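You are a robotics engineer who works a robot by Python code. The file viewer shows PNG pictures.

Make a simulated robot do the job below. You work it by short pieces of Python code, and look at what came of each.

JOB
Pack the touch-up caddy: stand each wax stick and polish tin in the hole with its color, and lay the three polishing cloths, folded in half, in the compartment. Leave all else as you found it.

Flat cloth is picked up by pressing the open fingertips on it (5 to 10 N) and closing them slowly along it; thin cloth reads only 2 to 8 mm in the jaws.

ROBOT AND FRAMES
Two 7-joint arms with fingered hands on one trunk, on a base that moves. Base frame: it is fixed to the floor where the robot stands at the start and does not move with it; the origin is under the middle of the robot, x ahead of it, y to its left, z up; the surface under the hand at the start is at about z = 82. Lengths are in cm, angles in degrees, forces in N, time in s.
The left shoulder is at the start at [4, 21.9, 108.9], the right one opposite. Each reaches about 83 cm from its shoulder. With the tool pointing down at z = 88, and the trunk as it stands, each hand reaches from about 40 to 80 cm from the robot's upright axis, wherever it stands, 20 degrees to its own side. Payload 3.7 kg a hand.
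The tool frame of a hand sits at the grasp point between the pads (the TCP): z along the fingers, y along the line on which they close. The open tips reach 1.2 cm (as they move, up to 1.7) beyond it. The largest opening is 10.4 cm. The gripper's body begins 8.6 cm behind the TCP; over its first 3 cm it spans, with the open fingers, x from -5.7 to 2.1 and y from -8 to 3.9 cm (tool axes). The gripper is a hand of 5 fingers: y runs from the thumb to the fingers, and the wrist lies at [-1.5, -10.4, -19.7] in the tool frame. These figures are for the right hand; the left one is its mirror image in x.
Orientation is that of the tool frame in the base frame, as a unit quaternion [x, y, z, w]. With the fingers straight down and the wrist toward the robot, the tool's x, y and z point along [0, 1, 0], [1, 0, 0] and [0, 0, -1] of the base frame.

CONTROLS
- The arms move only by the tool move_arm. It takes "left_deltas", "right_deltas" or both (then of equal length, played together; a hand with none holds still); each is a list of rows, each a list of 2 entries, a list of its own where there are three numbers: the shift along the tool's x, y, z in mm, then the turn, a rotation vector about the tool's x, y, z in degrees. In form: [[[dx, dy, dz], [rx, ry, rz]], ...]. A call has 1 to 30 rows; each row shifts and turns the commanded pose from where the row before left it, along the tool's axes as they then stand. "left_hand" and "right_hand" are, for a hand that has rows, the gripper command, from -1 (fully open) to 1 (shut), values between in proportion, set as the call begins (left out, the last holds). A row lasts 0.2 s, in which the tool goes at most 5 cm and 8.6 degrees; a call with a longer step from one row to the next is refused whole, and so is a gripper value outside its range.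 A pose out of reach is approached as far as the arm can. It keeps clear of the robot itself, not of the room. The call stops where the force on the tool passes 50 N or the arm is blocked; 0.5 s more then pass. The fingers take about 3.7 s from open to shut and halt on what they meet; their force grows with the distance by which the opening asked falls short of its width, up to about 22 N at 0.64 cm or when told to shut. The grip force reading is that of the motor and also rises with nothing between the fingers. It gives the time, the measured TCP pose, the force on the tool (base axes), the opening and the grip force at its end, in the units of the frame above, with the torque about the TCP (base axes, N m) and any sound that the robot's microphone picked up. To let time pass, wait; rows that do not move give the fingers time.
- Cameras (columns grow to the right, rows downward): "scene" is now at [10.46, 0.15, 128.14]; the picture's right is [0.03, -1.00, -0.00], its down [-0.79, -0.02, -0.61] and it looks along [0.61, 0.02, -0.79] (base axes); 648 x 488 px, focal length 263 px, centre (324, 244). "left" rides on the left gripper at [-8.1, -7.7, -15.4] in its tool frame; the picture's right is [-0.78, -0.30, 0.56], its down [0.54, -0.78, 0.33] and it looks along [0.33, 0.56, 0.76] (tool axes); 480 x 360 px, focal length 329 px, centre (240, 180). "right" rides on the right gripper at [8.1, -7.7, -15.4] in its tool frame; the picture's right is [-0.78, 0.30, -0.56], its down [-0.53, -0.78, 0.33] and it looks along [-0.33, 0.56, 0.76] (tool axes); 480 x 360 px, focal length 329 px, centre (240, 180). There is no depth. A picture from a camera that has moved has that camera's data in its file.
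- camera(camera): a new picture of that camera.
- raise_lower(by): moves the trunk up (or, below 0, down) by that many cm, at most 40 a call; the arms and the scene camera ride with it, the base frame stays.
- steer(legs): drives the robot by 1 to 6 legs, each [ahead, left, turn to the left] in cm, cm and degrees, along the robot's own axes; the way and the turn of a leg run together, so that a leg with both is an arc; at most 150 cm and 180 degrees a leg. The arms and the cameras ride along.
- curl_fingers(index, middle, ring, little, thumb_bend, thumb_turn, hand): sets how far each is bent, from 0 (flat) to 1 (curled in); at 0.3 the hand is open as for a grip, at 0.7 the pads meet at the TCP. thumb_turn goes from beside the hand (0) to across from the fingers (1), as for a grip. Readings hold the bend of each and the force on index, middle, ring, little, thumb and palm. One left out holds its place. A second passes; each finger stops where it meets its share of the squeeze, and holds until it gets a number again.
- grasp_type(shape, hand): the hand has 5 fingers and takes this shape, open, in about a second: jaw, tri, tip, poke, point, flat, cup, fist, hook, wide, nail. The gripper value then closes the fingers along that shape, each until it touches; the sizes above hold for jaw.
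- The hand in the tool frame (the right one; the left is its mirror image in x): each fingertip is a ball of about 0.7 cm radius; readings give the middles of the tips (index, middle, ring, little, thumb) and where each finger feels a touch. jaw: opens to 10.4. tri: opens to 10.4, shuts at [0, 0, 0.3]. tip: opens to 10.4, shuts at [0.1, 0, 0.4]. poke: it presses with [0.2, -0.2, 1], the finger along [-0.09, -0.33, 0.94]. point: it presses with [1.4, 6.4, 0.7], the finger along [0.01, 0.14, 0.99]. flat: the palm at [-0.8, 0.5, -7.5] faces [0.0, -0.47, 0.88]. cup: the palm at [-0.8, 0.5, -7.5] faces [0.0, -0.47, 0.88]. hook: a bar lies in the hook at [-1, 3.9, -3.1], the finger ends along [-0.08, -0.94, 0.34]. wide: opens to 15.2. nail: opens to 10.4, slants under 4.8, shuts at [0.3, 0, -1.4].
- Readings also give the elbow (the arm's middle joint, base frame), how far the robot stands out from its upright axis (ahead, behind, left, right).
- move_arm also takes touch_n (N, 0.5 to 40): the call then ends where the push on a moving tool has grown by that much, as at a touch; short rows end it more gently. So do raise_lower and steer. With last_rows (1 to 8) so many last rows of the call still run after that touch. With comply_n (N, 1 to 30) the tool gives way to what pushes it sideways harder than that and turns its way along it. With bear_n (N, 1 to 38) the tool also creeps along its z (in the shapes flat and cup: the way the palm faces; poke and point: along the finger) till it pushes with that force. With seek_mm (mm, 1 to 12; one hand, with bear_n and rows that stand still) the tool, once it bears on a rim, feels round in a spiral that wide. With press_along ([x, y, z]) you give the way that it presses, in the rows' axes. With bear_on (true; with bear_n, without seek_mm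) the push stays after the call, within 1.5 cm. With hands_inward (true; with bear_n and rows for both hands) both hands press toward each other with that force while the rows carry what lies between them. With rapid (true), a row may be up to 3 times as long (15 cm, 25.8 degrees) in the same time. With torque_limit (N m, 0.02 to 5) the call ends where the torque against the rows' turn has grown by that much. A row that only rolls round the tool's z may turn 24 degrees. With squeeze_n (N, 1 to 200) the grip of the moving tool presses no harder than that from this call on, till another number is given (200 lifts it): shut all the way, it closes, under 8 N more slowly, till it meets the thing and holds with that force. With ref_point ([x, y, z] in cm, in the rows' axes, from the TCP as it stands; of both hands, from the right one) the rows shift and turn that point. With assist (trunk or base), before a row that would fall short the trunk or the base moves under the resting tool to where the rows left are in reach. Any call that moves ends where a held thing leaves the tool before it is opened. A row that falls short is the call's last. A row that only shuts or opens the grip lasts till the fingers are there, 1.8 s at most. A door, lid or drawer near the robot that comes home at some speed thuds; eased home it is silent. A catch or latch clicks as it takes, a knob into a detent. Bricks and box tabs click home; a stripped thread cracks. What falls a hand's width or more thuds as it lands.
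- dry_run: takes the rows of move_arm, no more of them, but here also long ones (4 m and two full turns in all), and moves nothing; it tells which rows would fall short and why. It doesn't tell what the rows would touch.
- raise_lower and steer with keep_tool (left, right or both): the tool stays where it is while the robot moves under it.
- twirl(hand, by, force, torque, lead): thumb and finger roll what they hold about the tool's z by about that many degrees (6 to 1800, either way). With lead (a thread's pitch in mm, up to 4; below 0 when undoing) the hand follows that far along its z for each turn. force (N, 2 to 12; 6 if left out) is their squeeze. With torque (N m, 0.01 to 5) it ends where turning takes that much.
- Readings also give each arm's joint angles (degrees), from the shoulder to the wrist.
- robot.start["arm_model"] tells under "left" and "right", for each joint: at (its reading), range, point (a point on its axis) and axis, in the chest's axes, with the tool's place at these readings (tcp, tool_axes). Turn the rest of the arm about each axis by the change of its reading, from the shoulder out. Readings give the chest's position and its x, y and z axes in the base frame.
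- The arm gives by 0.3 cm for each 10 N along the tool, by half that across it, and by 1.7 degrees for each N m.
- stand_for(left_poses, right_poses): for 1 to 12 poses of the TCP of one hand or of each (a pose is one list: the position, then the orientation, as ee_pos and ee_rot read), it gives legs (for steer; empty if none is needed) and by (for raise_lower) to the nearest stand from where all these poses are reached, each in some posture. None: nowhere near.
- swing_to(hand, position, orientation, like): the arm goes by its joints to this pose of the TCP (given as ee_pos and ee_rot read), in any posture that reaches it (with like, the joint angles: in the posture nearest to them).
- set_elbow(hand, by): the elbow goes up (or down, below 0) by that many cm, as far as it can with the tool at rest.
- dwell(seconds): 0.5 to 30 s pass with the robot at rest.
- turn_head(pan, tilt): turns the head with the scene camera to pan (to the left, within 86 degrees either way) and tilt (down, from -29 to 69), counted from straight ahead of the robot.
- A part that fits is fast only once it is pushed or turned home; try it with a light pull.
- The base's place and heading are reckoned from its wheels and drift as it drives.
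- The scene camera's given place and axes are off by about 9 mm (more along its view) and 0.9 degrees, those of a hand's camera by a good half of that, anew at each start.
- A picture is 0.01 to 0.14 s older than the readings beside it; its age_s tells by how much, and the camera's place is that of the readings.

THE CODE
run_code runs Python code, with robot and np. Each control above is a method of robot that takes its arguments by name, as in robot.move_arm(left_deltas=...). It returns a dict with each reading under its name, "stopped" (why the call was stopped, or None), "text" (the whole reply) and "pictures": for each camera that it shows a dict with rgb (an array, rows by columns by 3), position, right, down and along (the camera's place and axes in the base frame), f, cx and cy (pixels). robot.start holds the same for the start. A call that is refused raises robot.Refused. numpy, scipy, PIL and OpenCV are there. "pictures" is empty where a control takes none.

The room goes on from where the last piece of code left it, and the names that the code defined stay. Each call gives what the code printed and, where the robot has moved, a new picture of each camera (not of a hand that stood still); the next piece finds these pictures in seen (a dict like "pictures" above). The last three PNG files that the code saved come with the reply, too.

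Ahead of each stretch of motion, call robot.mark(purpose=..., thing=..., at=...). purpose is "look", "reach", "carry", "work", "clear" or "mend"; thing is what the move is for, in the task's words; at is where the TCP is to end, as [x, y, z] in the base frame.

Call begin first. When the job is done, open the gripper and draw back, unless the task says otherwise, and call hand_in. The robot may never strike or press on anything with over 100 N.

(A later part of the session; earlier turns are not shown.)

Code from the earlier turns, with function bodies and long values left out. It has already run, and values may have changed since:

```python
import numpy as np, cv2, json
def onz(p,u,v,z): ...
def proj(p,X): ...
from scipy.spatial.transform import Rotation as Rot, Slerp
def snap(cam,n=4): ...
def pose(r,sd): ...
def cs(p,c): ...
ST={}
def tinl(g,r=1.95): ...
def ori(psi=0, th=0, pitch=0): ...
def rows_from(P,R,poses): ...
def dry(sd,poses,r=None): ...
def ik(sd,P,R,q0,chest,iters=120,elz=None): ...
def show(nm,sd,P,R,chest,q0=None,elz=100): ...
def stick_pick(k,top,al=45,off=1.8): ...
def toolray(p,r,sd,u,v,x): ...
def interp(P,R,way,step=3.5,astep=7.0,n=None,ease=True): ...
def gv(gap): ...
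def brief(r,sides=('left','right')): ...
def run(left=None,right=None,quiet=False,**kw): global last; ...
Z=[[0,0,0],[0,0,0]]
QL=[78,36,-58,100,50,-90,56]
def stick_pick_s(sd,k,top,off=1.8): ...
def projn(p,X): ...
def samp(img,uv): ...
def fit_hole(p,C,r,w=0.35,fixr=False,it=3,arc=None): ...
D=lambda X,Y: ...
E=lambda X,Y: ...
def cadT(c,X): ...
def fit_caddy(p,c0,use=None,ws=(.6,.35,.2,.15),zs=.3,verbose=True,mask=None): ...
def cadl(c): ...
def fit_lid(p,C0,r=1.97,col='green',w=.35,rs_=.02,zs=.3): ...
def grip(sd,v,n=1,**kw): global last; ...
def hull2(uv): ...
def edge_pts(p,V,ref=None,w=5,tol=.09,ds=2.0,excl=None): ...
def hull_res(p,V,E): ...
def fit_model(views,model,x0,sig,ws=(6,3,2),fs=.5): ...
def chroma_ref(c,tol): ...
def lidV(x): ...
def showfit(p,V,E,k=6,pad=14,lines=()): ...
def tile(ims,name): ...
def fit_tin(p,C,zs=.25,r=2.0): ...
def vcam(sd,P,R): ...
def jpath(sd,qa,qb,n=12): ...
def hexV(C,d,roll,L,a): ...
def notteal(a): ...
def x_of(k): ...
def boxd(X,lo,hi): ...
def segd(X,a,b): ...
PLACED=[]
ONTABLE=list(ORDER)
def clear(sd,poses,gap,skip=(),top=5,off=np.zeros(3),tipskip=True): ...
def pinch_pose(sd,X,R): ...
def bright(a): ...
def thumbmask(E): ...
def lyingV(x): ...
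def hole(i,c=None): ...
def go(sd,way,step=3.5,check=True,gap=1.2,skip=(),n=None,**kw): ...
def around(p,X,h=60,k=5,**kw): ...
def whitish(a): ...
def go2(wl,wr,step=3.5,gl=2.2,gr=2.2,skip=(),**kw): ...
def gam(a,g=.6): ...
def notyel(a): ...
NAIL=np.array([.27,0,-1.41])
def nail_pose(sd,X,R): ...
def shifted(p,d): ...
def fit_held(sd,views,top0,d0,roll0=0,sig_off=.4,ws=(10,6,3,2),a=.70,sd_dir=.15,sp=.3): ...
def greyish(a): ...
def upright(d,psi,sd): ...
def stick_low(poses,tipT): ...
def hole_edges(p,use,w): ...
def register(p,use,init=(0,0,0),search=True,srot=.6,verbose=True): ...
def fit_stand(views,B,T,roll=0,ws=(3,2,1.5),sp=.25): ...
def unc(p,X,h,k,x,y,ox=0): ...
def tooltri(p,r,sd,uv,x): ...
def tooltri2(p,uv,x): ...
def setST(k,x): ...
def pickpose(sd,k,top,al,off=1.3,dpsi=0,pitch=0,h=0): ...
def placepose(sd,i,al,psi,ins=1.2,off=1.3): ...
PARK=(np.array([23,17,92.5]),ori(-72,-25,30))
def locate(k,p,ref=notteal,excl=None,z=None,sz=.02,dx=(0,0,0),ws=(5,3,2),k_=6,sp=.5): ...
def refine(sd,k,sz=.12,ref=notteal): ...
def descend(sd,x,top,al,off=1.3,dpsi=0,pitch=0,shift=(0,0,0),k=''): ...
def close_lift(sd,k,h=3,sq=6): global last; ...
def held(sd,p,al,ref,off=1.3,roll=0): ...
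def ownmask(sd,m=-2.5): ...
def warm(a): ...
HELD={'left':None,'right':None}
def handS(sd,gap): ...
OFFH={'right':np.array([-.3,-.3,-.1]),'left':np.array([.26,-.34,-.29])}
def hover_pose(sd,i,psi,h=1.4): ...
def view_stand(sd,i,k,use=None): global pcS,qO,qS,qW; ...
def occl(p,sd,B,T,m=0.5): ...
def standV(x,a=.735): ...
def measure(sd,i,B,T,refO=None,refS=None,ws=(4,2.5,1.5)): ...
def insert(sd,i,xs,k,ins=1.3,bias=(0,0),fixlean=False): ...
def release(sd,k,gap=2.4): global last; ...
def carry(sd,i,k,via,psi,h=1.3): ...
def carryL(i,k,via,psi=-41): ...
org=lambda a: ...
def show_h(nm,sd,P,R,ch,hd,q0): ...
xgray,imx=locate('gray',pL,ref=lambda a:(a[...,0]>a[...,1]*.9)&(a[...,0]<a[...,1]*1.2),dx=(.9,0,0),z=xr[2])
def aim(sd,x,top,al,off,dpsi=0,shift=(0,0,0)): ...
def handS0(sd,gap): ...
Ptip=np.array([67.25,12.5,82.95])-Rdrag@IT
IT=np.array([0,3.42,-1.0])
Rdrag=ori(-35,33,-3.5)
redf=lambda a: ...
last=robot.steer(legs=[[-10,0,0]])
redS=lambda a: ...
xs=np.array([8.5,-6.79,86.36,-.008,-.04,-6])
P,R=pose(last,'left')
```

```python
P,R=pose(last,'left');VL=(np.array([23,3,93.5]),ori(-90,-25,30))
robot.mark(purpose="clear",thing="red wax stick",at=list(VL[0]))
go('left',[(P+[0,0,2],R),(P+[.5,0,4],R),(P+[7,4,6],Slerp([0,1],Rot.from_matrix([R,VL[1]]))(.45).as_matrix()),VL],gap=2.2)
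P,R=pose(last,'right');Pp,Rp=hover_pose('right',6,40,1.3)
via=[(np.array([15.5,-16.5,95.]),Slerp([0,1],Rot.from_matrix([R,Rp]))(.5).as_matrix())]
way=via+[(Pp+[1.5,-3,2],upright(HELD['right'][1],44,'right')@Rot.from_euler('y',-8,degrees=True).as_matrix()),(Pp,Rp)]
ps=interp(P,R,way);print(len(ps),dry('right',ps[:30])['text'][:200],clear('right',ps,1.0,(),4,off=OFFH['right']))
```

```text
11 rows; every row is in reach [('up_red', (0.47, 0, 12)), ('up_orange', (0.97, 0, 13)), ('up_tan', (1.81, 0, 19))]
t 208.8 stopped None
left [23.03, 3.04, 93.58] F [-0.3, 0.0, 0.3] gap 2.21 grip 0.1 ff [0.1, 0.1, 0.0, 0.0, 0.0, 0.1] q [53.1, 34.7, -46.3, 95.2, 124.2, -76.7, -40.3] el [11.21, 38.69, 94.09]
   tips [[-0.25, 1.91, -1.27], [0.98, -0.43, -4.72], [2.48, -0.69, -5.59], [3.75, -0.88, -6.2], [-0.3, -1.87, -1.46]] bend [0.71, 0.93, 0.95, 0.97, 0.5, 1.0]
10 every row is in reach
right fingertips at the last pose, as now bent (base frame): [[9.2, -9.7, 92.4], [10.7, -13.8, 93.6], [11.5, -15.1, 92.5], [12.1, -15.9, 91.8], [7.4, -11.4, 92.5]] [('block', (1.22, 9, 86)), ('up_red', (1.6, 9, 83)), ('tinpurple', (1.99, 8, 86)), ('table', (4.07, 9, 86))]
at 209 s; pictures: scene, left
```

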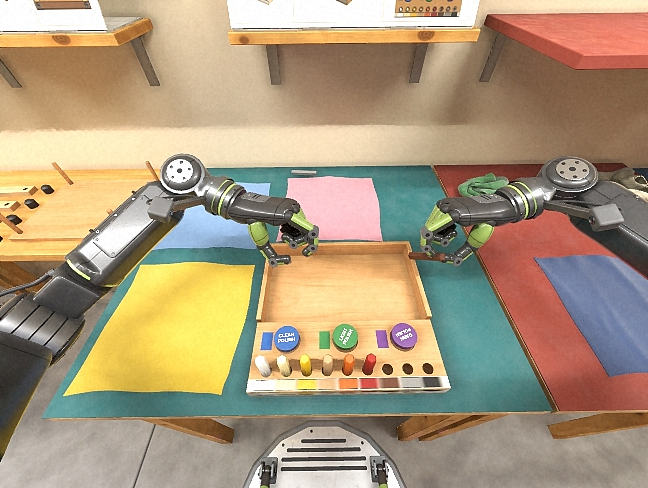

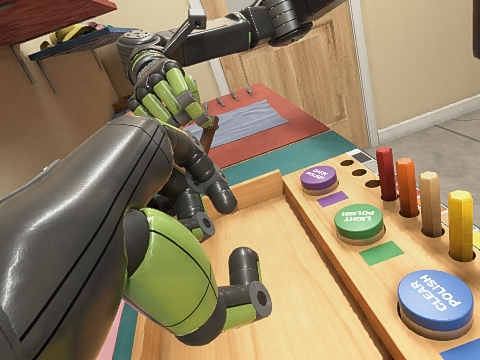

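```python
carry('right',6,'brown',via,40)
B,T=view_stand('right',6,'brown',use=['s6','s7','s8'])
```

```text
10 rows; every row is in reach [('block', (0.87, 9, 86)), ('tinpurple', (1.86, 7, 86)), ('up_red', (2.02, 9, 0))]
t 211.3 stopped None
right [7.65, -9.67, 91.47] F [0.4, -0.1, -1.2] gap 0.98 grip 2.4 ff [3.1, 0.0, 0.1, 0.0, 2.8, 0.0] q [46.6, 81.5, -66.3, 138.7, 129.7, -34.7, 3.0] el [-6.31, -53.0, 105.2]
   tips [[0.45, 1.14, -1.23], [-0.91, -0.41, -5.33], [-2.52, -0.58, -6.1], [-3.58, -0.63, -6.73], [0.3, -1.34, -1.47]] bend [0.74, 0.97, 0.99, 1.0, 0.5, 1.0]
reg [-0.28  0.32  0.3  -0.03 -0.03  0.37 -0.14] {'s6': 32, 's7': 25, 's8': 32} med px 0.12
reg [ 0.02 -0.01 -0.03 -0.04  0.    0.12  0.08] {'s6': 26, 's7': 21} med px 0.09
pred foot [  8.26 -10.01  86.34] hole [ 8.46 -9.99 84.94]
at 211 s; pictures: scene, right, a.png
```

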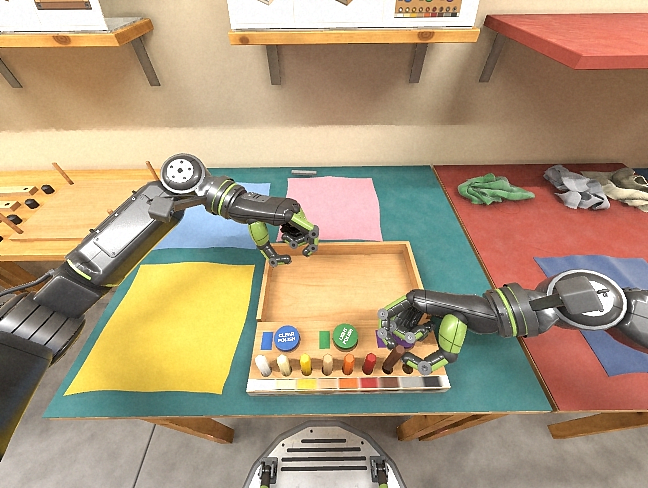

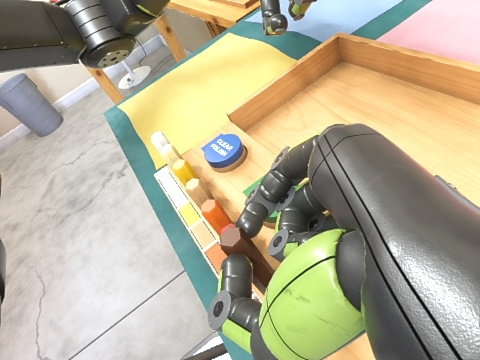

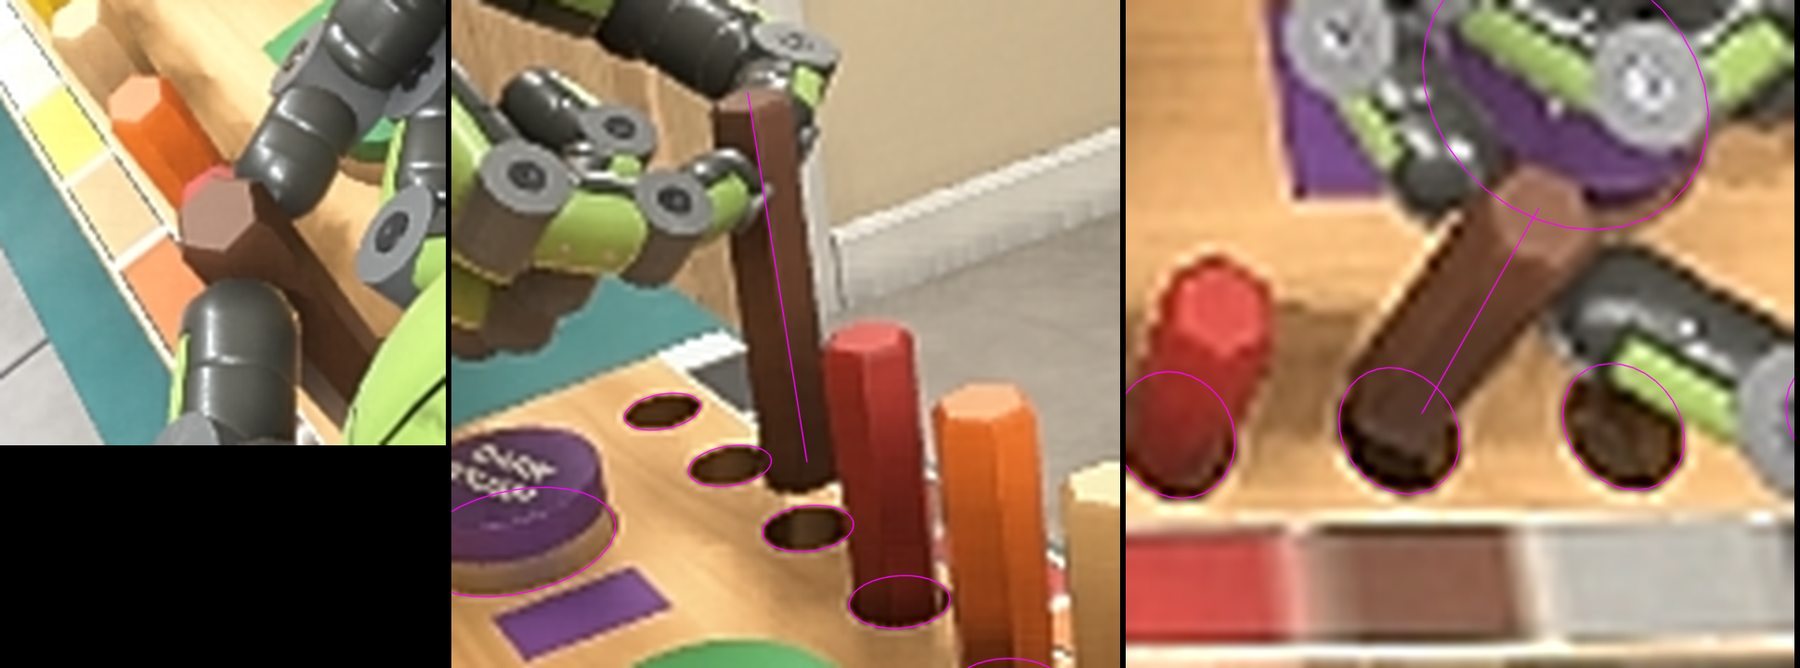

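```python
xs=measure('right',6,B+[.2,.25,-.15],T+[-.1,0,-.15],None,None,ws=(3,2,1.5))
```

```text
foot [ 8.52 -9.82 86.19] lean deg [-1.87 -1.7 ] roll 3 [(66, 0.21), (34, 0.35)]
to hole [-0.06 -0.17 -1.25]
at 211 s; pictures: a.png
```

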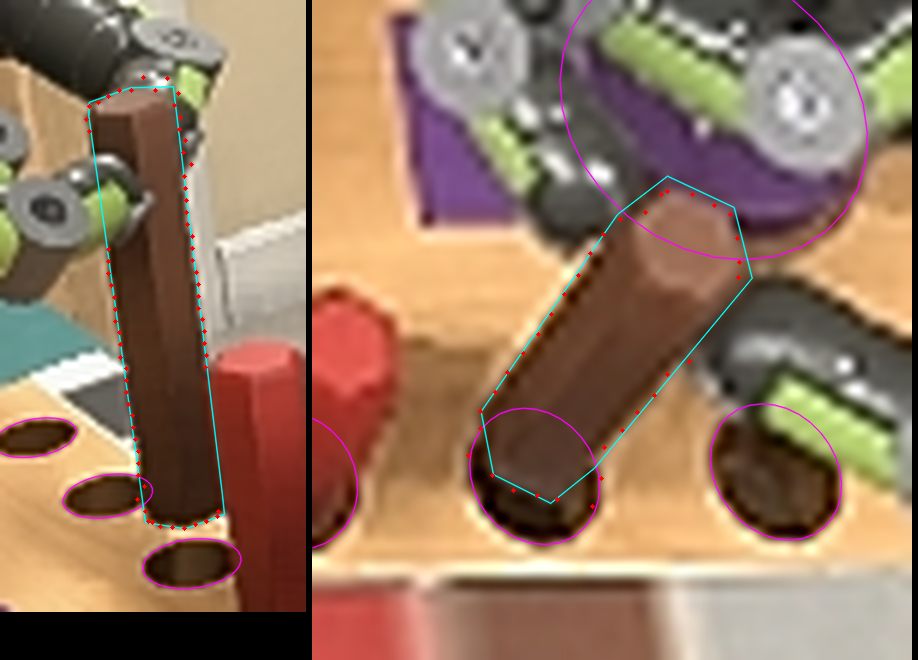

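```python
insert('right',6,xs,'brown',ins=1.3)
```

```text
[('tinpurple', (0.84, 9, 48)), ('up_red', (1.15, 9, 0)), ('block', (2.29, 9, 48)), ('wallR', (3.2, 9, 66))]
t 213.6 stopped None
right [7.62, -9.82, 88.95] F [0.4, 0.2, -1.0] gap 0.98 grip 3.1 ff [3.2, 0.0, 0.0, 0.1, 2.7, 0.0] q [47.1, 80.7, -72.4, 136.6, 130.3, -32.6, -3.0] el [-6.02, -52.9, 104.81]
   tips [[0.45, 1.14, -1.23], [-0.91, -0.41, -5.33], [-2.52, -0.58, -6.1], [-3.58, -0.63, -6.73], [0.3, -1.34, -1.47]] bend [0.74, 0.97, 0.99, 1.0, 0.5, 1.0]
went down 2.52 of 2.55
at 214 s; pictures: scene, right, a.png
```

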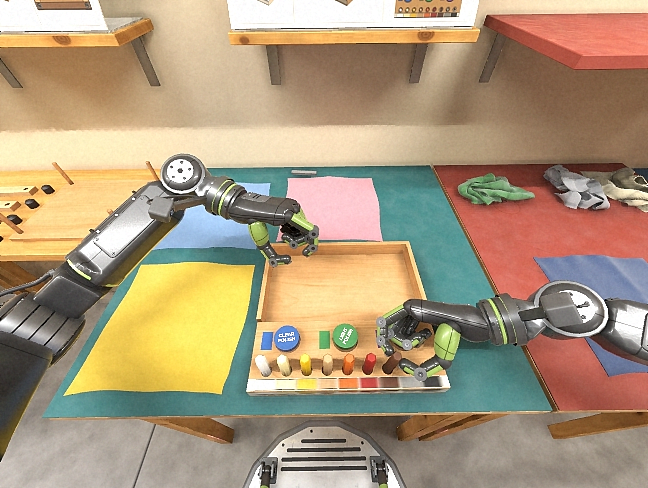

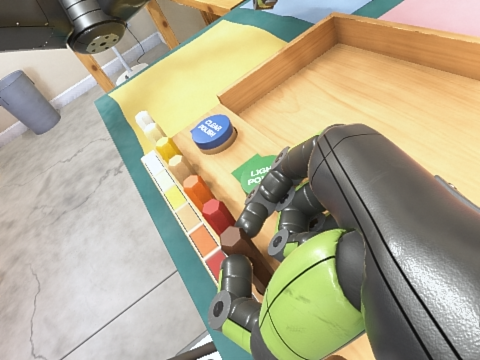

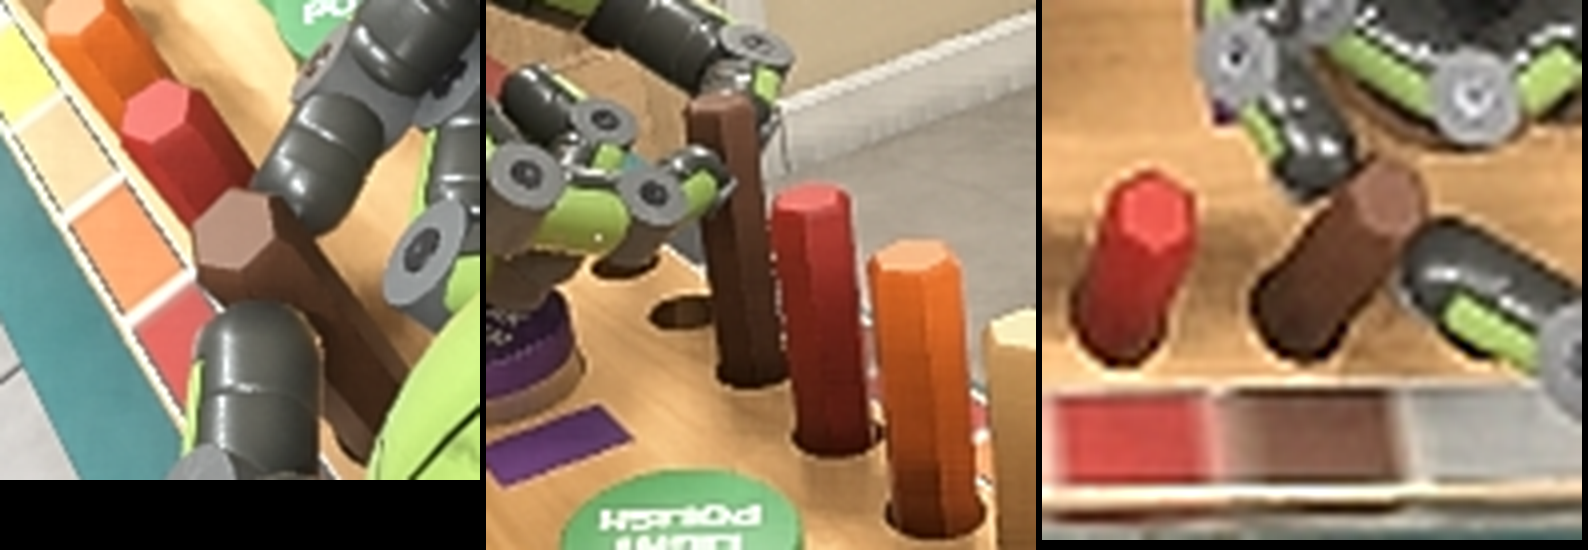

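```python
release('right','brown',gap=2.3)
print(last['chest position'],last['robot x, y, heading'],ONTABLE,PLACED)
ch=np.array(last['chest position']);qR=np.array(last['right_joint angles']);qL=np.array(last['left_joint angles'])
show('blackend','right',np.array([36.1,5.1,83]),ori(90,5),ch,qR)
for ps_ in(0,15,30): show('setdown%d'%ps_,'right',np.array([42,-23,83]),ori(ps_,0),ch,qR)
for ps_ in(90,105,120): show('regrip%d'%ps_,'right',np.array([40,-23,82]),ori(ps_,-33),ch,qR)
for ps_ in(0,15,30): show('setdownC%d'%ps_,'right',np.array([25,-4,84]),ori(ps_,0),ch,qR)
HELD['left']=(np.array([-1.1,0,-2.2]),np.array([np.cos(.56),0,np.sin(.56)]))
Pp,Rp=hover_pose('left',7,-42,-1);show('L7','left',Pp,Rp,ch,[42.9, 37.7, -67.3, 134.7, 62.7, -44.0, 62.5],elz=95);HELD['left']=None
for dx in(8,10,11,12):
    show('gray%d'%dx,'left',np.array([64.5,3,82.3]),ori(-25,33),ch+[dx,0,0],qL);show('grayd%d'%dx,'left',np.array([64.3,4,82.5]),ori(-35,33,-3.5),ch+[dx,0,0],qL)
```

```text
open 2.35 [0.0, 0.0, 0.0, 0.1, 0.0, 0.0]
[-15.21, -0.04, 109.05] [-15.17, 0.06, -0.4] ['gray', 'black'] ['white', 'cream', 'yellow', 'tan', 'orange', 'red', 'brown']
blackend   err 0.0 0.0 q [ 72  11 -70  64  95 -72 -42] elbow [ 19. -26. 100.] wrist [ 39.  -5. 103.]
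setdown0   err 0.0 0.0 q [ 65  47 -67  97  47 -70  49] elbow [ 10. -44. 100.] wrist [ 32. -25. 103.]
setdown15  err 0.0 0.0 q [ 64  49 -64  94  57 -63  29] elbow [  9. -45. 100.] wrist [ 32. -27. 103.]
setdown30  err 0.0 0.0 q [ 63  49 -62  89  69 -60   6] elbow [  9. -45. 100.] wrist [ 34. -30. 103.]
regrip90   err 0.0 0.0 q [ 57  57 -62  94  95 -47 -78] elbow [  5. -48. 100.] wrist [ 31. -33.  99.]
regrip105  err 0.0 0.0 q [  58   54  -60   84  109  -58 -101] elbow [  6. -46.  99.] wrist [ 34. -36.  99.]
regrip120  err 0.0 0.0 q [  61   48  -59   72  114  -73 -119] elbow [  9. -44.  99.] wrist [ 37. -37.  99.]
setdownC0  err 0.0 0.0 q [ 74  27 -86 126  40 -99  93] elbow [ 17. -35. 102.] wrist [ 15.  -6. 104.]
setdownC15 err 0.0 0.0 q [ 72  33 -83 128  40 -89  77] elbow [ 15. -37. 101.] wrist [ 15.  -8. 104.]
setdownC30 err 0.0 0.0 q [ 69  37 -80 127  44 -78  59] elbow [ 14. -39. 100.] wrist [ 17. -11. 104.]
L7         err 0.0 0.0 q [ 60  27 -86 127  51 -34  83] elbow [14. 34. 95.] wrist [12.  5. 98.]
gray8      err 0.0 0.0 q [ 74  -9 -66  31  20 -59  12] elbow [ 27.  15. 101.] wrist [ 51.  -1. 100.]
grayd8     err 0.0 0.0 q [ 73  -3 -66  39  27 -59   0] elbow [ 27.  18. 101.] wrist [ 51.   2. 100.]
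gray10     err 0.0 0.0 q [ 73  -3 -72  44  22 -65  18] elbow [ 29.  18. 100.] wrist [ 51.  -1. 100.]
grayd10    err 0.0 0.0 q [ 72   2 -71  50  29 -63   6] elbow [ 29.  21. 100.] wrist [ 51.   2. 100.]
gray11     err 0.0 0.0 q [ 73  -1 -74  49  23 -68  20] elbow [ 30.  19. 100.] wrist [ 51.  -1. 100.]
grayd11    err 0.0 0.0 q [ 72   4 -73  54  30 -65   8] elbow [ 30.  22. 100.] wrist [ 51.   2. 100.]
gray12     err 0.0 0.0 q [ 73   1 -76  54  24 -70  23] elbow [ 31.  20. 100.] wrist [ 51.  -1. 100.]
grayd12    err 0.0 0.0 q [ 72   5 -75  58  30 -67  11] elbow [ 31.  23. 100.] wrist [ 51.   2. 100.]
at 215 s; pictures: scene, right
```

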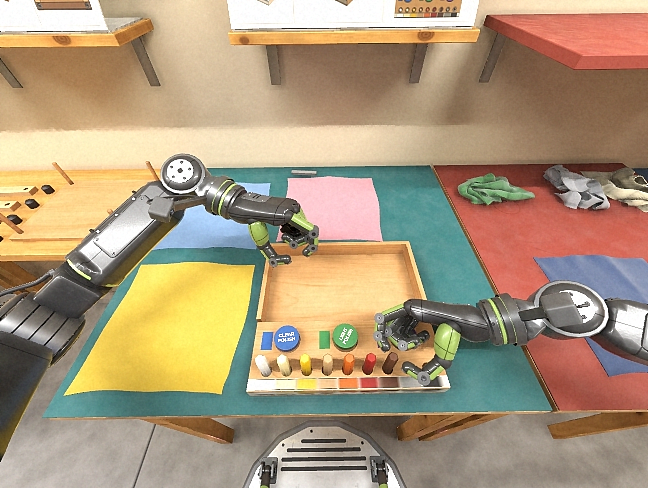

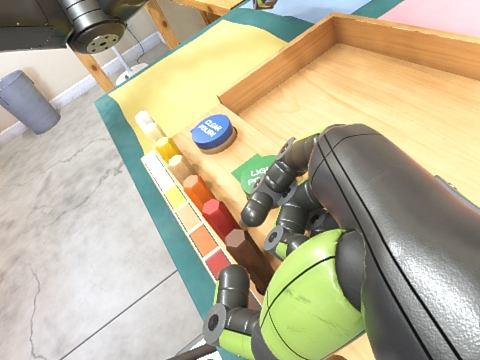

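```python
P,R=pose(last,'right');PL_,RL_=pose(last,'left')
VR=(np.array([22.4,-24.5,93.5]),ori(82,25,30))
wr=[(P+[0,0,2],R),(P+[.3,-.5,4.2],R),(P+[6,-7,6],Slerp([0,1],Rot.from_matrix([R,VR[1]]))(.45).as_matrix()),VR]
GL0=(np.array([48.5,4.5,90.5]),ori(-35,33,-3.5))
wl=[(np.array([36,6,94.5]),Slerp([0,1],Rot.from_matrix([RL_,GL0[1]]))(.5).as_matrix()),GL0]
a=interp(PL_,RL_,wl);b=interp(P,R,wr);print(len(a),len(b))
print(dry('left',a)['text'][:120],clear('left',a,5.3,(),3));print(dry('right',b)['text'][:120],clear('right',b,2.3,(),3,off=OFFH['right']))
vc=vcam('right',*VR);print([proj(vc,hole(i)).round() for i in(6,7,8)],proj(vc,hole(7)+[0,0,9]).round())
vc=vcam('left',GL0[0]+[10,0,0],GL0[1]);print(proj(vc,np.array([64.1,1.4,82.8])),proj(vc,np.array([64.8,8.8,82.8])))
```

```text
15 11
every row is in reach
left fingertips at the last pose, as now bent (base frame): [[49.6, 2.6, 91.4], [47.3, 3.0, 95.0], [('wallL', (6.25, 0, 15)), ('table', (8.2, 0, 0)), ('wallF', (8.52, 5, 12))]
every row is in reach
right fingertips at the last pose, as now bent (base frame): [[22.9, -23.7, 95.7], [24.8, -27.3, 9 [('up_brown', (1.27, 0, 12)), ('up_red', (1.71, 0, 0)), ('tinpurple', (2.8, 0, 48))]
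[array([ 86., 185.]), array([ 72., 201.]), array([ 54., 219.])] [ 80. 110.]
[295.99 158.91] [280.18 238.74]
at 215 s; pictures: scene
```

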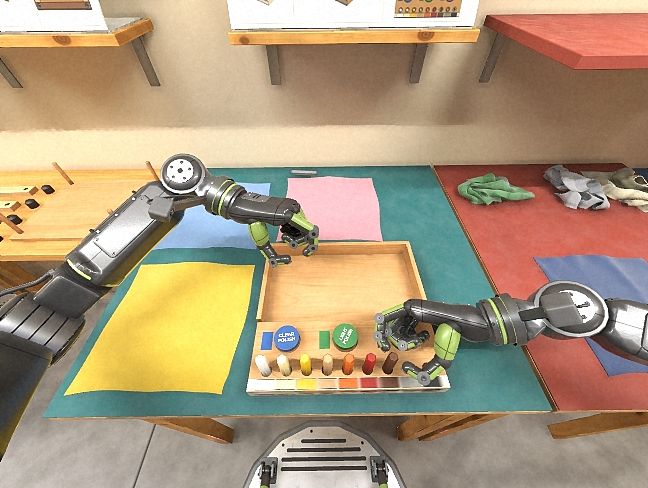

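```python
robot.mark(purpose="reach",thing="gray wax stick",at=[58.5,4.5,90.5])
go2(wl,wr,gl=5.3,gr=2.3,left_hand=gv(5.3))
last=robot.steer(legs=[[10,0,0]]);brief(last);print(last['robot x, y, heading'],last['chest position'])
pL=cs(snap('left',3),'left');pS=cs(snap('scene',3),'scene')
tile([around(pL,np.array([65.3,5,82.7]),110,4),around(pS,np.array([64.5,5,82.7]),60,7)],'a.png')
```

```text
15 rows; every row is in reach hands 13.9 [('wallL', (6.25, 0, 15)), ('table', (8.2, 0, 0)), ('wallF', (8.52, 5, 12))] [('up_brown', (0.23, 0, 0)), ('up_red', (1.39, 0, 0)), ('tinpurple', (1.92, 0, 48))]
t 218.4 stopped None
left [48.52, 4.39, 90.57] F [-0.1, -0.1, 0.3] gap 5.32 grip 0.1 ff [0.1, 0.0, 0.1, 0.0, 0.0, 0.1] q [82.6, 13.2, -79.3, 76.6, 39.6, -77.7, 17.3] el [19.89, 27.1, 105.5]
   tips [[0.05, 3.38, -1.02], [0.98, -0.43, -4.72], [2.48, -0.69, -5.59], [3.75, -0.88, -6.2], [-0.05, -3.4, -1.07]] bend [0.56, 0.93, 0.95, 0.97, 0.38, 1.0]
right [22.36, -24.54, 93.51] F [0.1, 0.3, -0.7] gap 2.35 grip 0.1 ff [0.1, 0.0, 0.0, 0.0, 0.0, 0.0] q [57.2, 67.0, -56.5, 89.3, 148.3, -85.7, -63.1] el [0.79, -50.52, 102.48]
   tips [[0.21, 1.87, -1.39], [-0.77, -0.39, -4.73], [-2.47, -0.72, -5.57], [-3.62, -0.74, -6.26], [0.16, -1.9, -1.56]] bend [0.72, 0.93, 0.95, 0.96, 0.5, 1.0]
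t 220.2 stopped None
left [58.49, 4.31, 90.52] F [0.0, 0.1, 0.1] gap 5.32 grip 0.0 ff [0.0, 0.1, 0.0, 0.0, 0.0, 0.0] q [82.5, 13.3, -79.3, 76.7, 39.6, -77.6, 17.3] el [29.89, 27.1, 105.39]
   tips [[0.05, 3.38, -1.02], [0.98, -0.43, -4.72], [2.48, -0.69, -5.59], [3.75, -0.88, -6.2], [-0.05, -3.4, -1.07]] bend [0.56, 0.93, 0.95, 0.97, 0.38, 1.0]
right [32.32, -24.62, 93.52] F [0.4, 0.4, -0.7] gap 2.35 grip 0.0 ff [0.1, 0.0, 0.0, 0.0, 0.1, 0.0] q [57.2, 67.0, -56.5, 89.3, 148.3, -85.8, -63.1] el [10.67, -50.51, 102.59]
   tips [[0.21, 1.87, -1.39], [-0.77, -0.39, -4.73], [-2.47, -0.72, -5.57], [-3.62, -0.74, -6.26], [0.16, -1.9, -1.56]] bend [0.72, 0.93, 0.95, 0.96, 0.5, 1.0]
[-5.51, -0.08, -0.4] [-5.08, -0.19, 109.12]
at 220 s; pictures: scene, right, left, a.png
```

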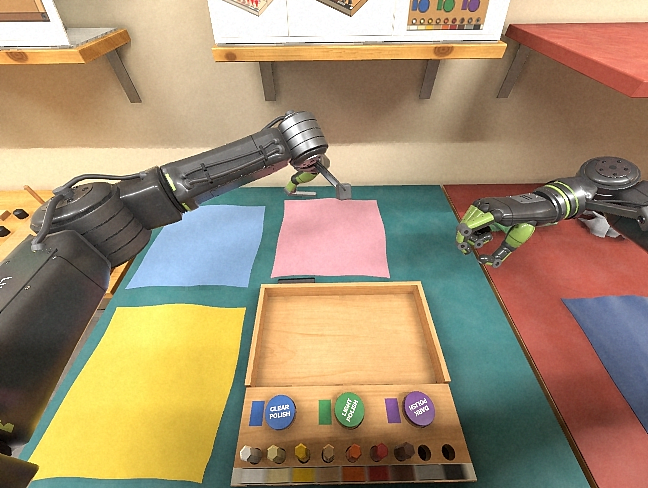

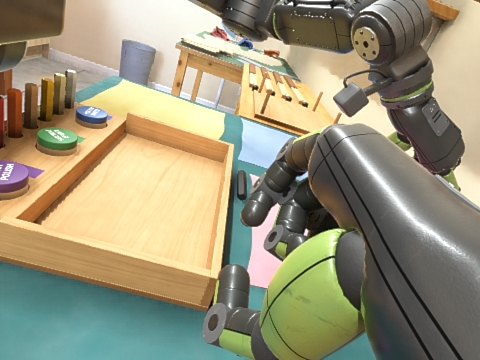

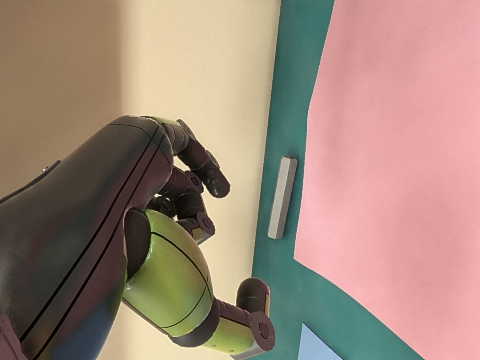

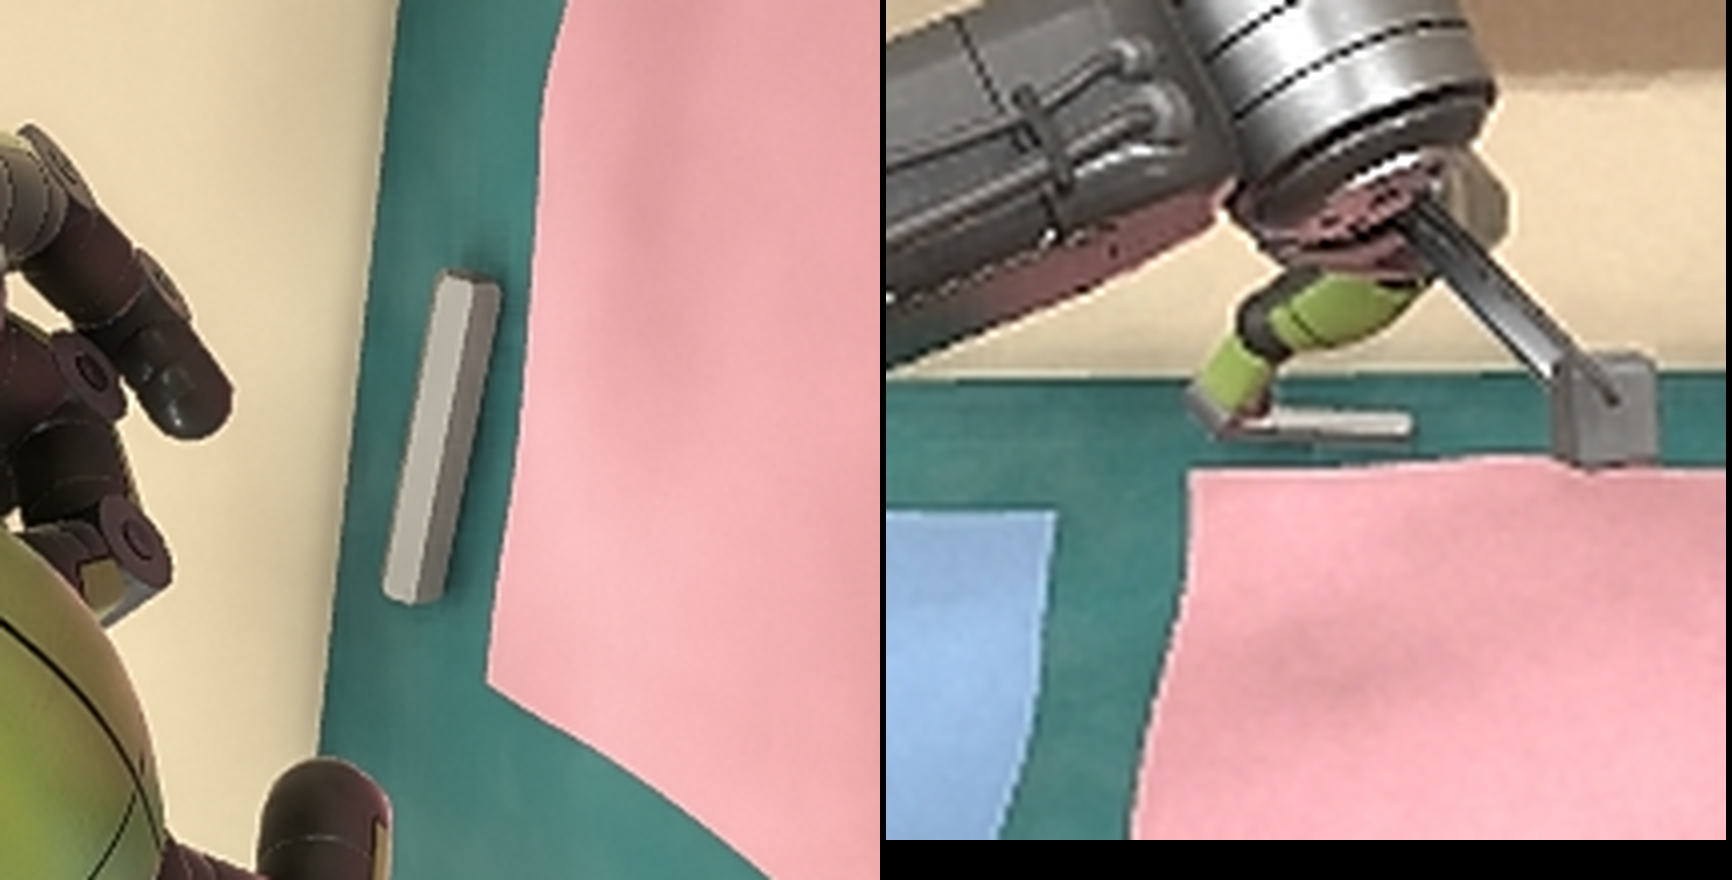

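```python
gref=lambda a:(a[...,0]>a[...,1]*.9)&(a[...,0]<a[...,1]*1.2)
print(ST['gray'],xgray)
xg_,im=locate('gray',pL,ref=None,excl=ownmask('left'),z=82.68,sz=.12,dx=(0,0,0),ws=(12,7,4,2),k_=6,sp=1.2) if False else (None,None)
# start from picked ends
u0,v0=(proj(pL,np.array([65.3,5,82.7])).astype(int)-110)
e1=onz(pL,u0+468/4,v0+283/4,82.9);e2=onz(pL,u0+413/4,v0+592/4,82.9);print(e1,e2)
ST['gray']=(np.r_[e1[:2],82.7],np.r_[e2[:2],82.7])
xg_,im=locate('gray',pL,ref=notteal,excl=ownmask('left'),z=82.68,sz=.15,ws=(5,3,2),k_=6);tile([im],'a.png')
zt_=xg_[2]-.64
for nm,uv in(('wall',(400,0)),('wall',(365,300)),('wall',(320,745)),('cloth',(545,95)),('cloth',(532,300)),('cloth',(518,450)),('cloth',(488,682))):
    print(nm,onz(pL,u0+uv[0]/4,v0+uv[1]/4,zt_))
```

```text
(array([64.78,  8.79, 82.75]), array([64.12,  1.41, 82.75])) [ 65.38   5.01  82.67 -95.38   7.5    0.73  30.23]
[64.8  1.3 82.9] [65.36  8.52 82.9 ]
gray [65.29  4.93 82.71 84.57  7.4   0.72 31.17] [(97, 0.15)]
wall [69.56 -4.21 82.07]
wall [69.68  2.85 82.07]
wall [69.57 15.04 82.07]
cloth [64.19 -2.61 82.07]
cloth [63.73  1.44 82.07]
cloth [63.51  4.59 82.07]
cloth [63.41  9.91 82.07]
at 220 s; pictures: a.png
```

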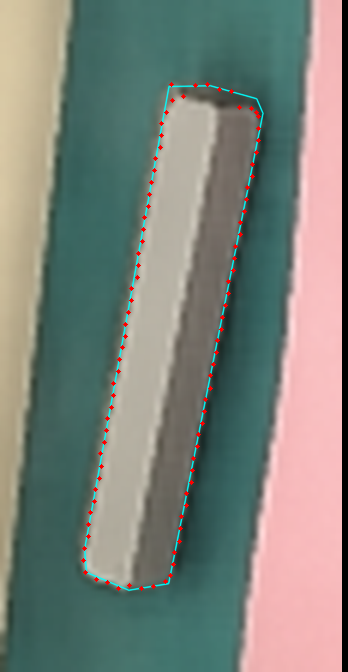

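```python
print(IT,NAIL,Ptip,Rdrag.round(2))
def knuck(P,R,gap):
    u=(gap-1)/1.4;y=4.15+.6*u if gap<2.5 else 4.75+(gap-2.4)*.7/3;return (P+R@[-.1,y,-3.7])[0]+.9
uu=np.array([np.cos(np.radians(xg_[3])),np.sin(np.radians(xg_[3])),0]);top_=xg_[:3]-3.7*uu;nn=np.array([uu[1],-uu[0],0])
for psi in(-25,-30,-35):
    Rg_=ori(psi,33,-3.5);Pt=top_+1.0*uu+1.7*nn;Pt[2]=83.25;Pg_=Pt-Rg_@IT
    print(psi,'TCP',Pg_,'knuckle',round(knuck(Pg_,Rg_,5.3),2),'thumb',Pg_+Rg_@[-.05,-3.4,-1.07],'after: idx',Pg_+Rg_@[-.25,1.9,-1.3],'th',Pg_+Rg_@[-.3,-1.87,-1.5],'mid',Pg_+Rg_@[-.3,0,-1.4],round(knuck(Pg_,Rg_,2.4),2))
for dr in(.8,1,1.2,1.4):
    piv=top_+5.6*uu;q=top_+1.2*uu-dr*nn;u2=(piv-q)/np.linalg.norm(piv-q);x2=np.r_[q+2.5*u2,np.degrees(np.arctan2(u2[1],u2[0]))]
    for dp in(0,-6):
        P_,R_=aim('left',x2,0,33,1.2,dp);print(dr,dp,x2,P_,round(knuck(P_,R_,2.4),2))
```

```text
[ 0.    3.42 -1.  ] [ 0.27  0.   -1.41] [64.63 14.95 82.26] [[ 0.51  0.82  0.27]
 [ 0.67 -0.57  0.48]
 [ 0.54 -0.06 -0.84]]
-25 TCP [63.81  4.04 82.62] knuckle 68.91 thumb [60.52  4.88 83.7 ] after: idx [65.2   2.38 83.46] th [61.73  3.83 83.83] mid [63.44  3.09 83.63] 68.29
-30 TCP [64.    4.28 82.62] knuckle 68.7 thumb [60.79  5.41 83.7 ] after: idx [65.23  2.51 83.46] th [61.9   4.26 83.83] mid [63.54  3.37 83.63] 68.11
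-35 TCP [64.2   4.51 82.62] knuckle 68.48 thumb [61.1   5.92 83.7 ] after: idx [65.27  2.64 83.46] th [62.11  4.67 83.83] mid [63.67  3.65 83.63] 67.93
0.8 0 [64.93  4.92 82.71 74.27] [64.52  3.47 81.93] 69.43
0.8 -6 [64.93  4.92 82.71 74.27] [64.62  3.44 81.93] 69.16
1 0 [64.84  4.91 82.71 71.77] [64.37  3.48 81.93] 69.12
1 -6 [64.84  4.91 82.71 71.77] [64.46  3.44 81.93] 68.83
1.2 0 [64.74  4.89 82.71 69.32] [64.21  3.48 81.93] 68.81
1.2 -6 [64.74  4.89 82.71 69.32] [64.3   3.44 81.93] 68.5
1.4 0 [64.64  4.87 82.71 66.92] [64.05  3.49 81.93] 68.49
1.4 -6 [64.64  4.87 82.71 66.92] [64.14  3.44 81.93] 68.17
at 220 s; pictures: none, as the robot has not moved
```

```python
Rg_=ori(-28,33,-3.5);Pt=top_+1.0*uu+1.7*nn;Pt[2]=83.2;Pg_=Pt-Rg_@IT
robot.mark(purpose="reach",thing="gray wax stick",at=list(Pg_))
ps=interp(*pose(last,'left'),[(Pg_+[-1.5,0,4.2],Rg_),(Pg_+[0,0,2.0],Rg_)],step=2.5);print(dry('left',ps)['text'][:30],max(knuck(*p_,5.3) for p_ in ps))
run(left=ps)
run(left=[(Pg_+[0,0,z],Rg_) for z in(1.4,.9,.5,.2,0)],touch_n=2);print(last.get('left_touch'))
pL=cs(snap('left',2),'left');tile([around(pL,top_+2*uu,100,4)],'a.png')
```

```text
every row is in reach
left fin 68.7824844344362
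t 221.5 stopped None
left [63.91, 4.21, 84.58] F [-0.2, 0.0, 0.3] gap 5.32 grip 0.0 ff [0.0, 0.0, 0.0, 0.0, 0.1, 0.0] q [78.8, 2.3, -80.6, 51.1, 35.3, -67.5, 16.3] el [30.0, 20.99, 103.3]
   tips [[0.05, 3.38, -1.02], [0.98, -0.43, -4.72], [2.48, -0.69, -5.59], [3.75, -0.88, -6.2], [-0.05, -3.4, -1.07]] bend [0.56, 0.93, 0.95, 0.97, 0.38, 1.0]
t 222.8 stopped None
left [63.93, 4.16, 82.58] F [0.3, 0.3, 1.7] gap 5.32 grip 0.1 ff [1.4, 0.1, 0.1, 0.0, 0.0, 0.1] q [77.0, 1.4, -81.2, 49.2, 33.7, -65.9, 17.4] el [29.8, 20.5, 102.4]
   tips [[0.05, 3.38, -1.02], [0.98, -0.43, -4.72], [2.48, -0.69, -5.59], [3.75, -0.88, -6.2], [-0.05, -3.4, -1.07]] bend [0.56, 0.93, 0.95, 0.97, 0.38, 1.0]
[[-0.27, 3.18, -0.2], None, None, None, None]
at 223 s; pictures: scene, left, a.png
```

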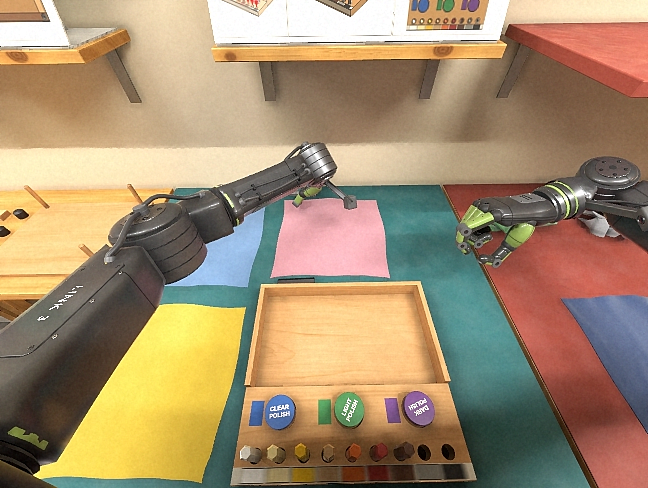

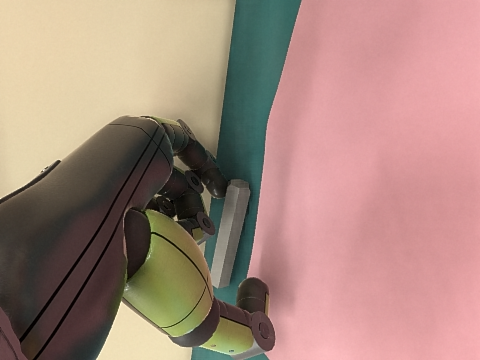

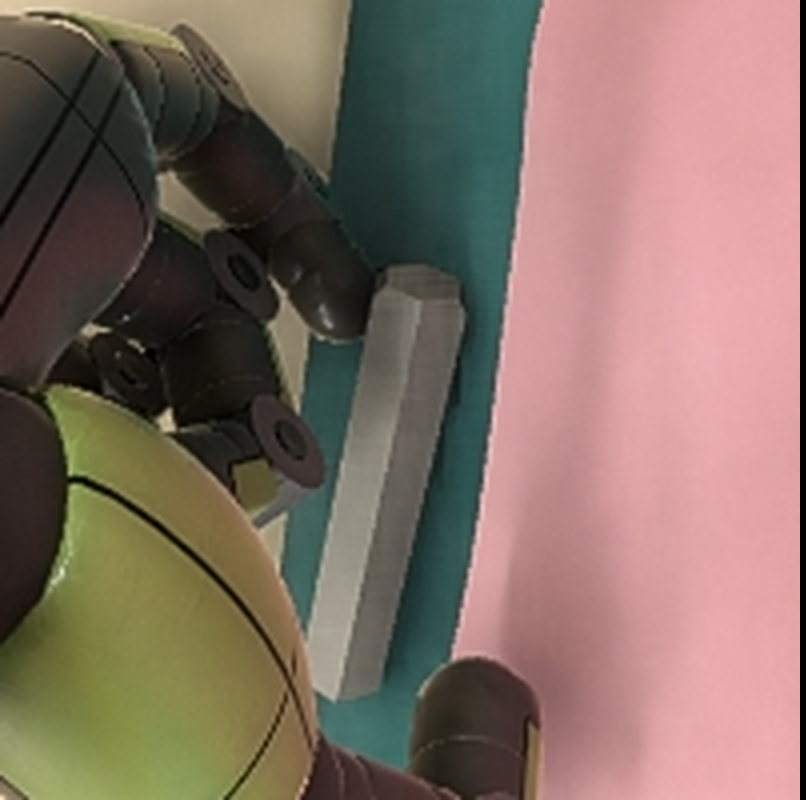

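```python
P,R=pose(last,'left');robot.mark(purpose="work",thing="gray wax stick",at=list(P))
last=robot.move_arm(left_deltas=[Z],left_hand=gv(2.4));brief(last,['left']);print(last.get('left_touch'))
pL=cs(snap('left',3),'left');tile([around(pL,top_+2*uu-nn,100,4)],'b.png')
piv=top_+5.6*uu;q=top_+1.2*uu-1.1*nn;u2=(piv-q)/np.linalg.norm(piv-q);ST['gray']=(q-1.2*u2+[0,0,.2],q+6.2*u2+[0,0,.2])
xg2,im=locate('gray',pL,ref=None,excl=ownmask('left'),z=82.9,sz=.15,ws=(14,9,5,3,2),k_=6);tile([im],'a.png')
```

```text
t 224.3 stopped None
left [63.91, 4.13, 82.54] F [0.2, 0.0, 0.4] gap 2.32 grip 0.1 ff [0.1, 0.0, 0.1, 0.0, 0.0, 0.0] q [77.0, 1.4, -81.2, 49.2, 33.7, -65.9, 17.4] el [29.8, 20.5, 102.31]
   tips [[-0.21, 1.8, -1.44], [0.96, -0.39, -4.85], [2.48, -0.69, -5.59], [3.6, -0.83, -6.13], [-0.24, -2.07, -1.58]] bend [0.72, 0.93, 0.96, 0.97, 0.5, 1.0]
None
gray [64.51  5.1  82.85 76.29  7.4   0.72 29.91] [(90, 0.33)]
at 224 s; pictures: scene, left, b.png, a.png
```

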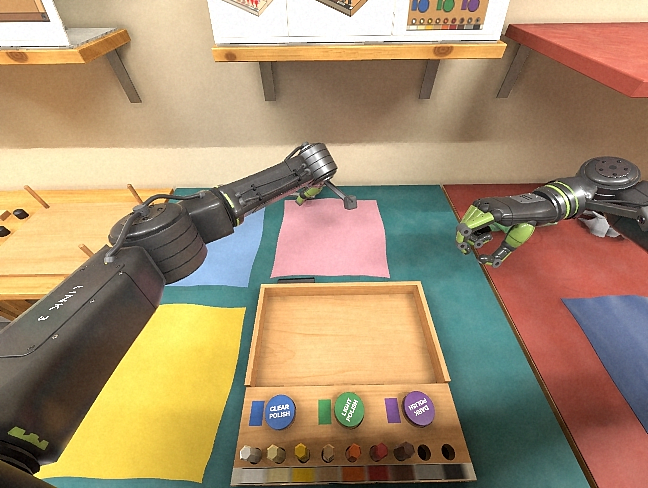

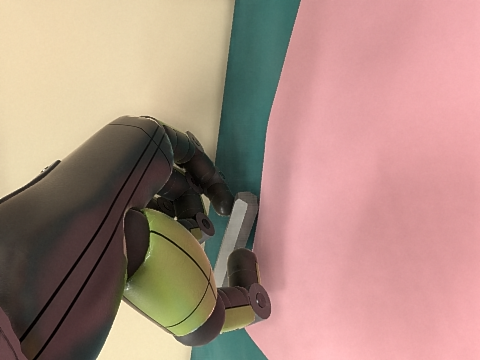

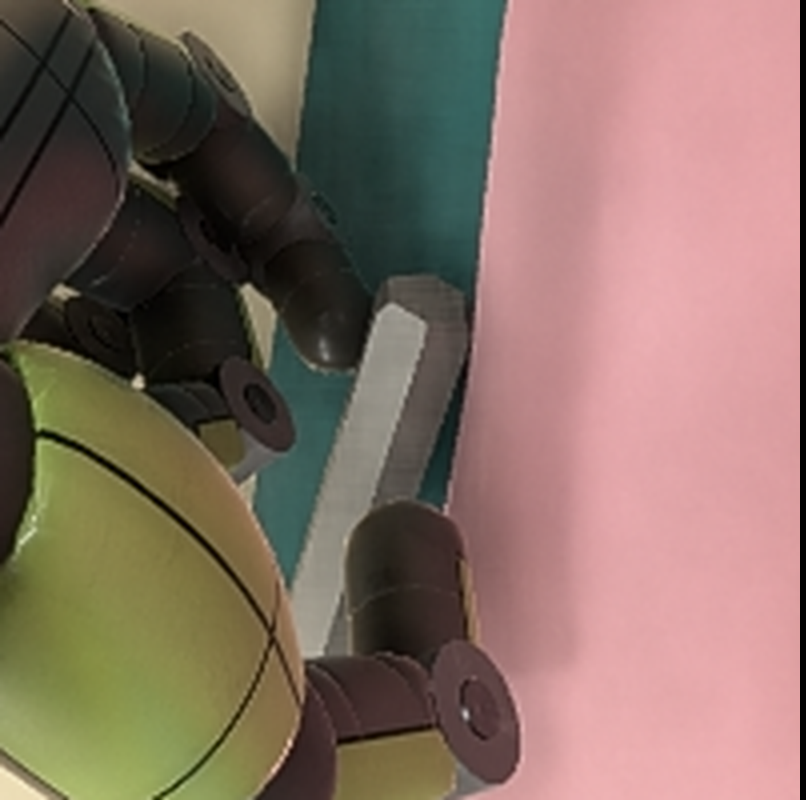

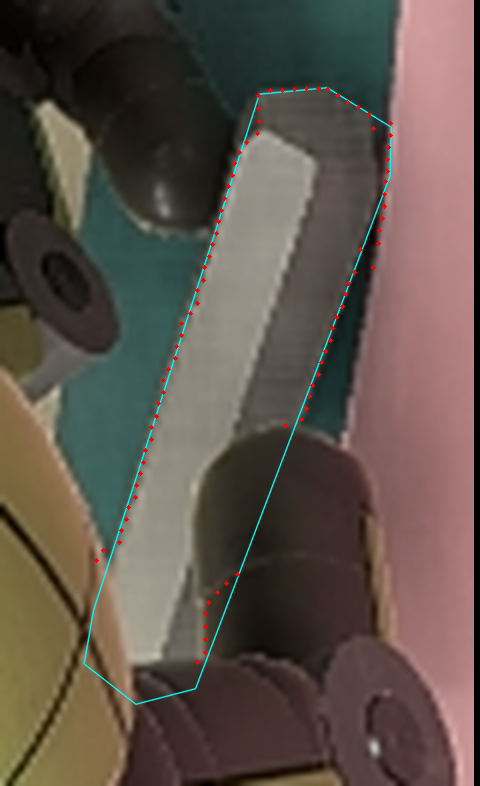

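```python
u=np.array([np.cos(np.radians(xg2[3])),np.sin(np.radians(xg2[3])),0]);G=xg2[:3]-u*(3.7-1.2)+[0,0,.25]
Rg_=ori(xg2[3]-90-4,33,-1.5);Pg_,_=nail_pose('left',G,Rg_);P,R=pose(last,'left');print(Pg_,P,round(knuck(Pg_,Rg_,2.4),2))
print('idx',Pg_+Rg_@np.array(last['left_fingertips'][0]),'th',Pg_+Rg_@np.array(last['left_fingertips'][4]))
robot.mark(purpose="reach",thing="gray wax stick",at=list(Pg_))
Rm=Slerp([0,1],Rot.from_matrix([R,Rg_]))(.5).as_matrix()
ps=[(np.r_[(P[:2]+Pg_[:2])/2,82.54],Rm),(np.r_[Pg_[:2],82.5],Rg_)]+[(np.r_[Pg_[:2],z],Rg_) for z in(82.38,82.26,82.14,82.02,81.9)]
run(left=ps,touch_n=1.5);print(last.get('left_touch'))
pL=cs(snap('left',2),'left');tile([around(pL,G,80,5)],'a.png')
```

```text
[64.19  3.63 82.06] [63.91  4.13 82.54] 69.05
idx [65.64  2.16 83.11] th [61.93  3.24 83.31]
t 226.2 stopped stopped in row 7 (left hand): the force on the tool changed by as much as was asked; the commanded pose now lies on the row's line, as far along as the tool got
left [64.26, 3.67, 82.23] F [-0.5, 0.4, 1.3] gap 2.38 grip 0.2 ff [0.7, 0.1, 0.0, 0.0, 0.1, 0.1] q [77.2, -5.3, -81.3, 39.1, 29.8, -68.1, 25.0] el [29.4, 16.79, 102.49]
   tips [[-0.28, 1.88, -1.38], [0.86, -0.36, -4.7], [2.48, -0.69, -5.59], [3.6, -0.83, -6.13], [-0.24, -2.07, -1.58]] bend [0.71, 0.93, 0.95, 0.96, 0.5, 1.0]
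[[-0.61, 1.53, -0.6], None, None, None, None]
at 226 s; pictures: scene, left, a.png
```

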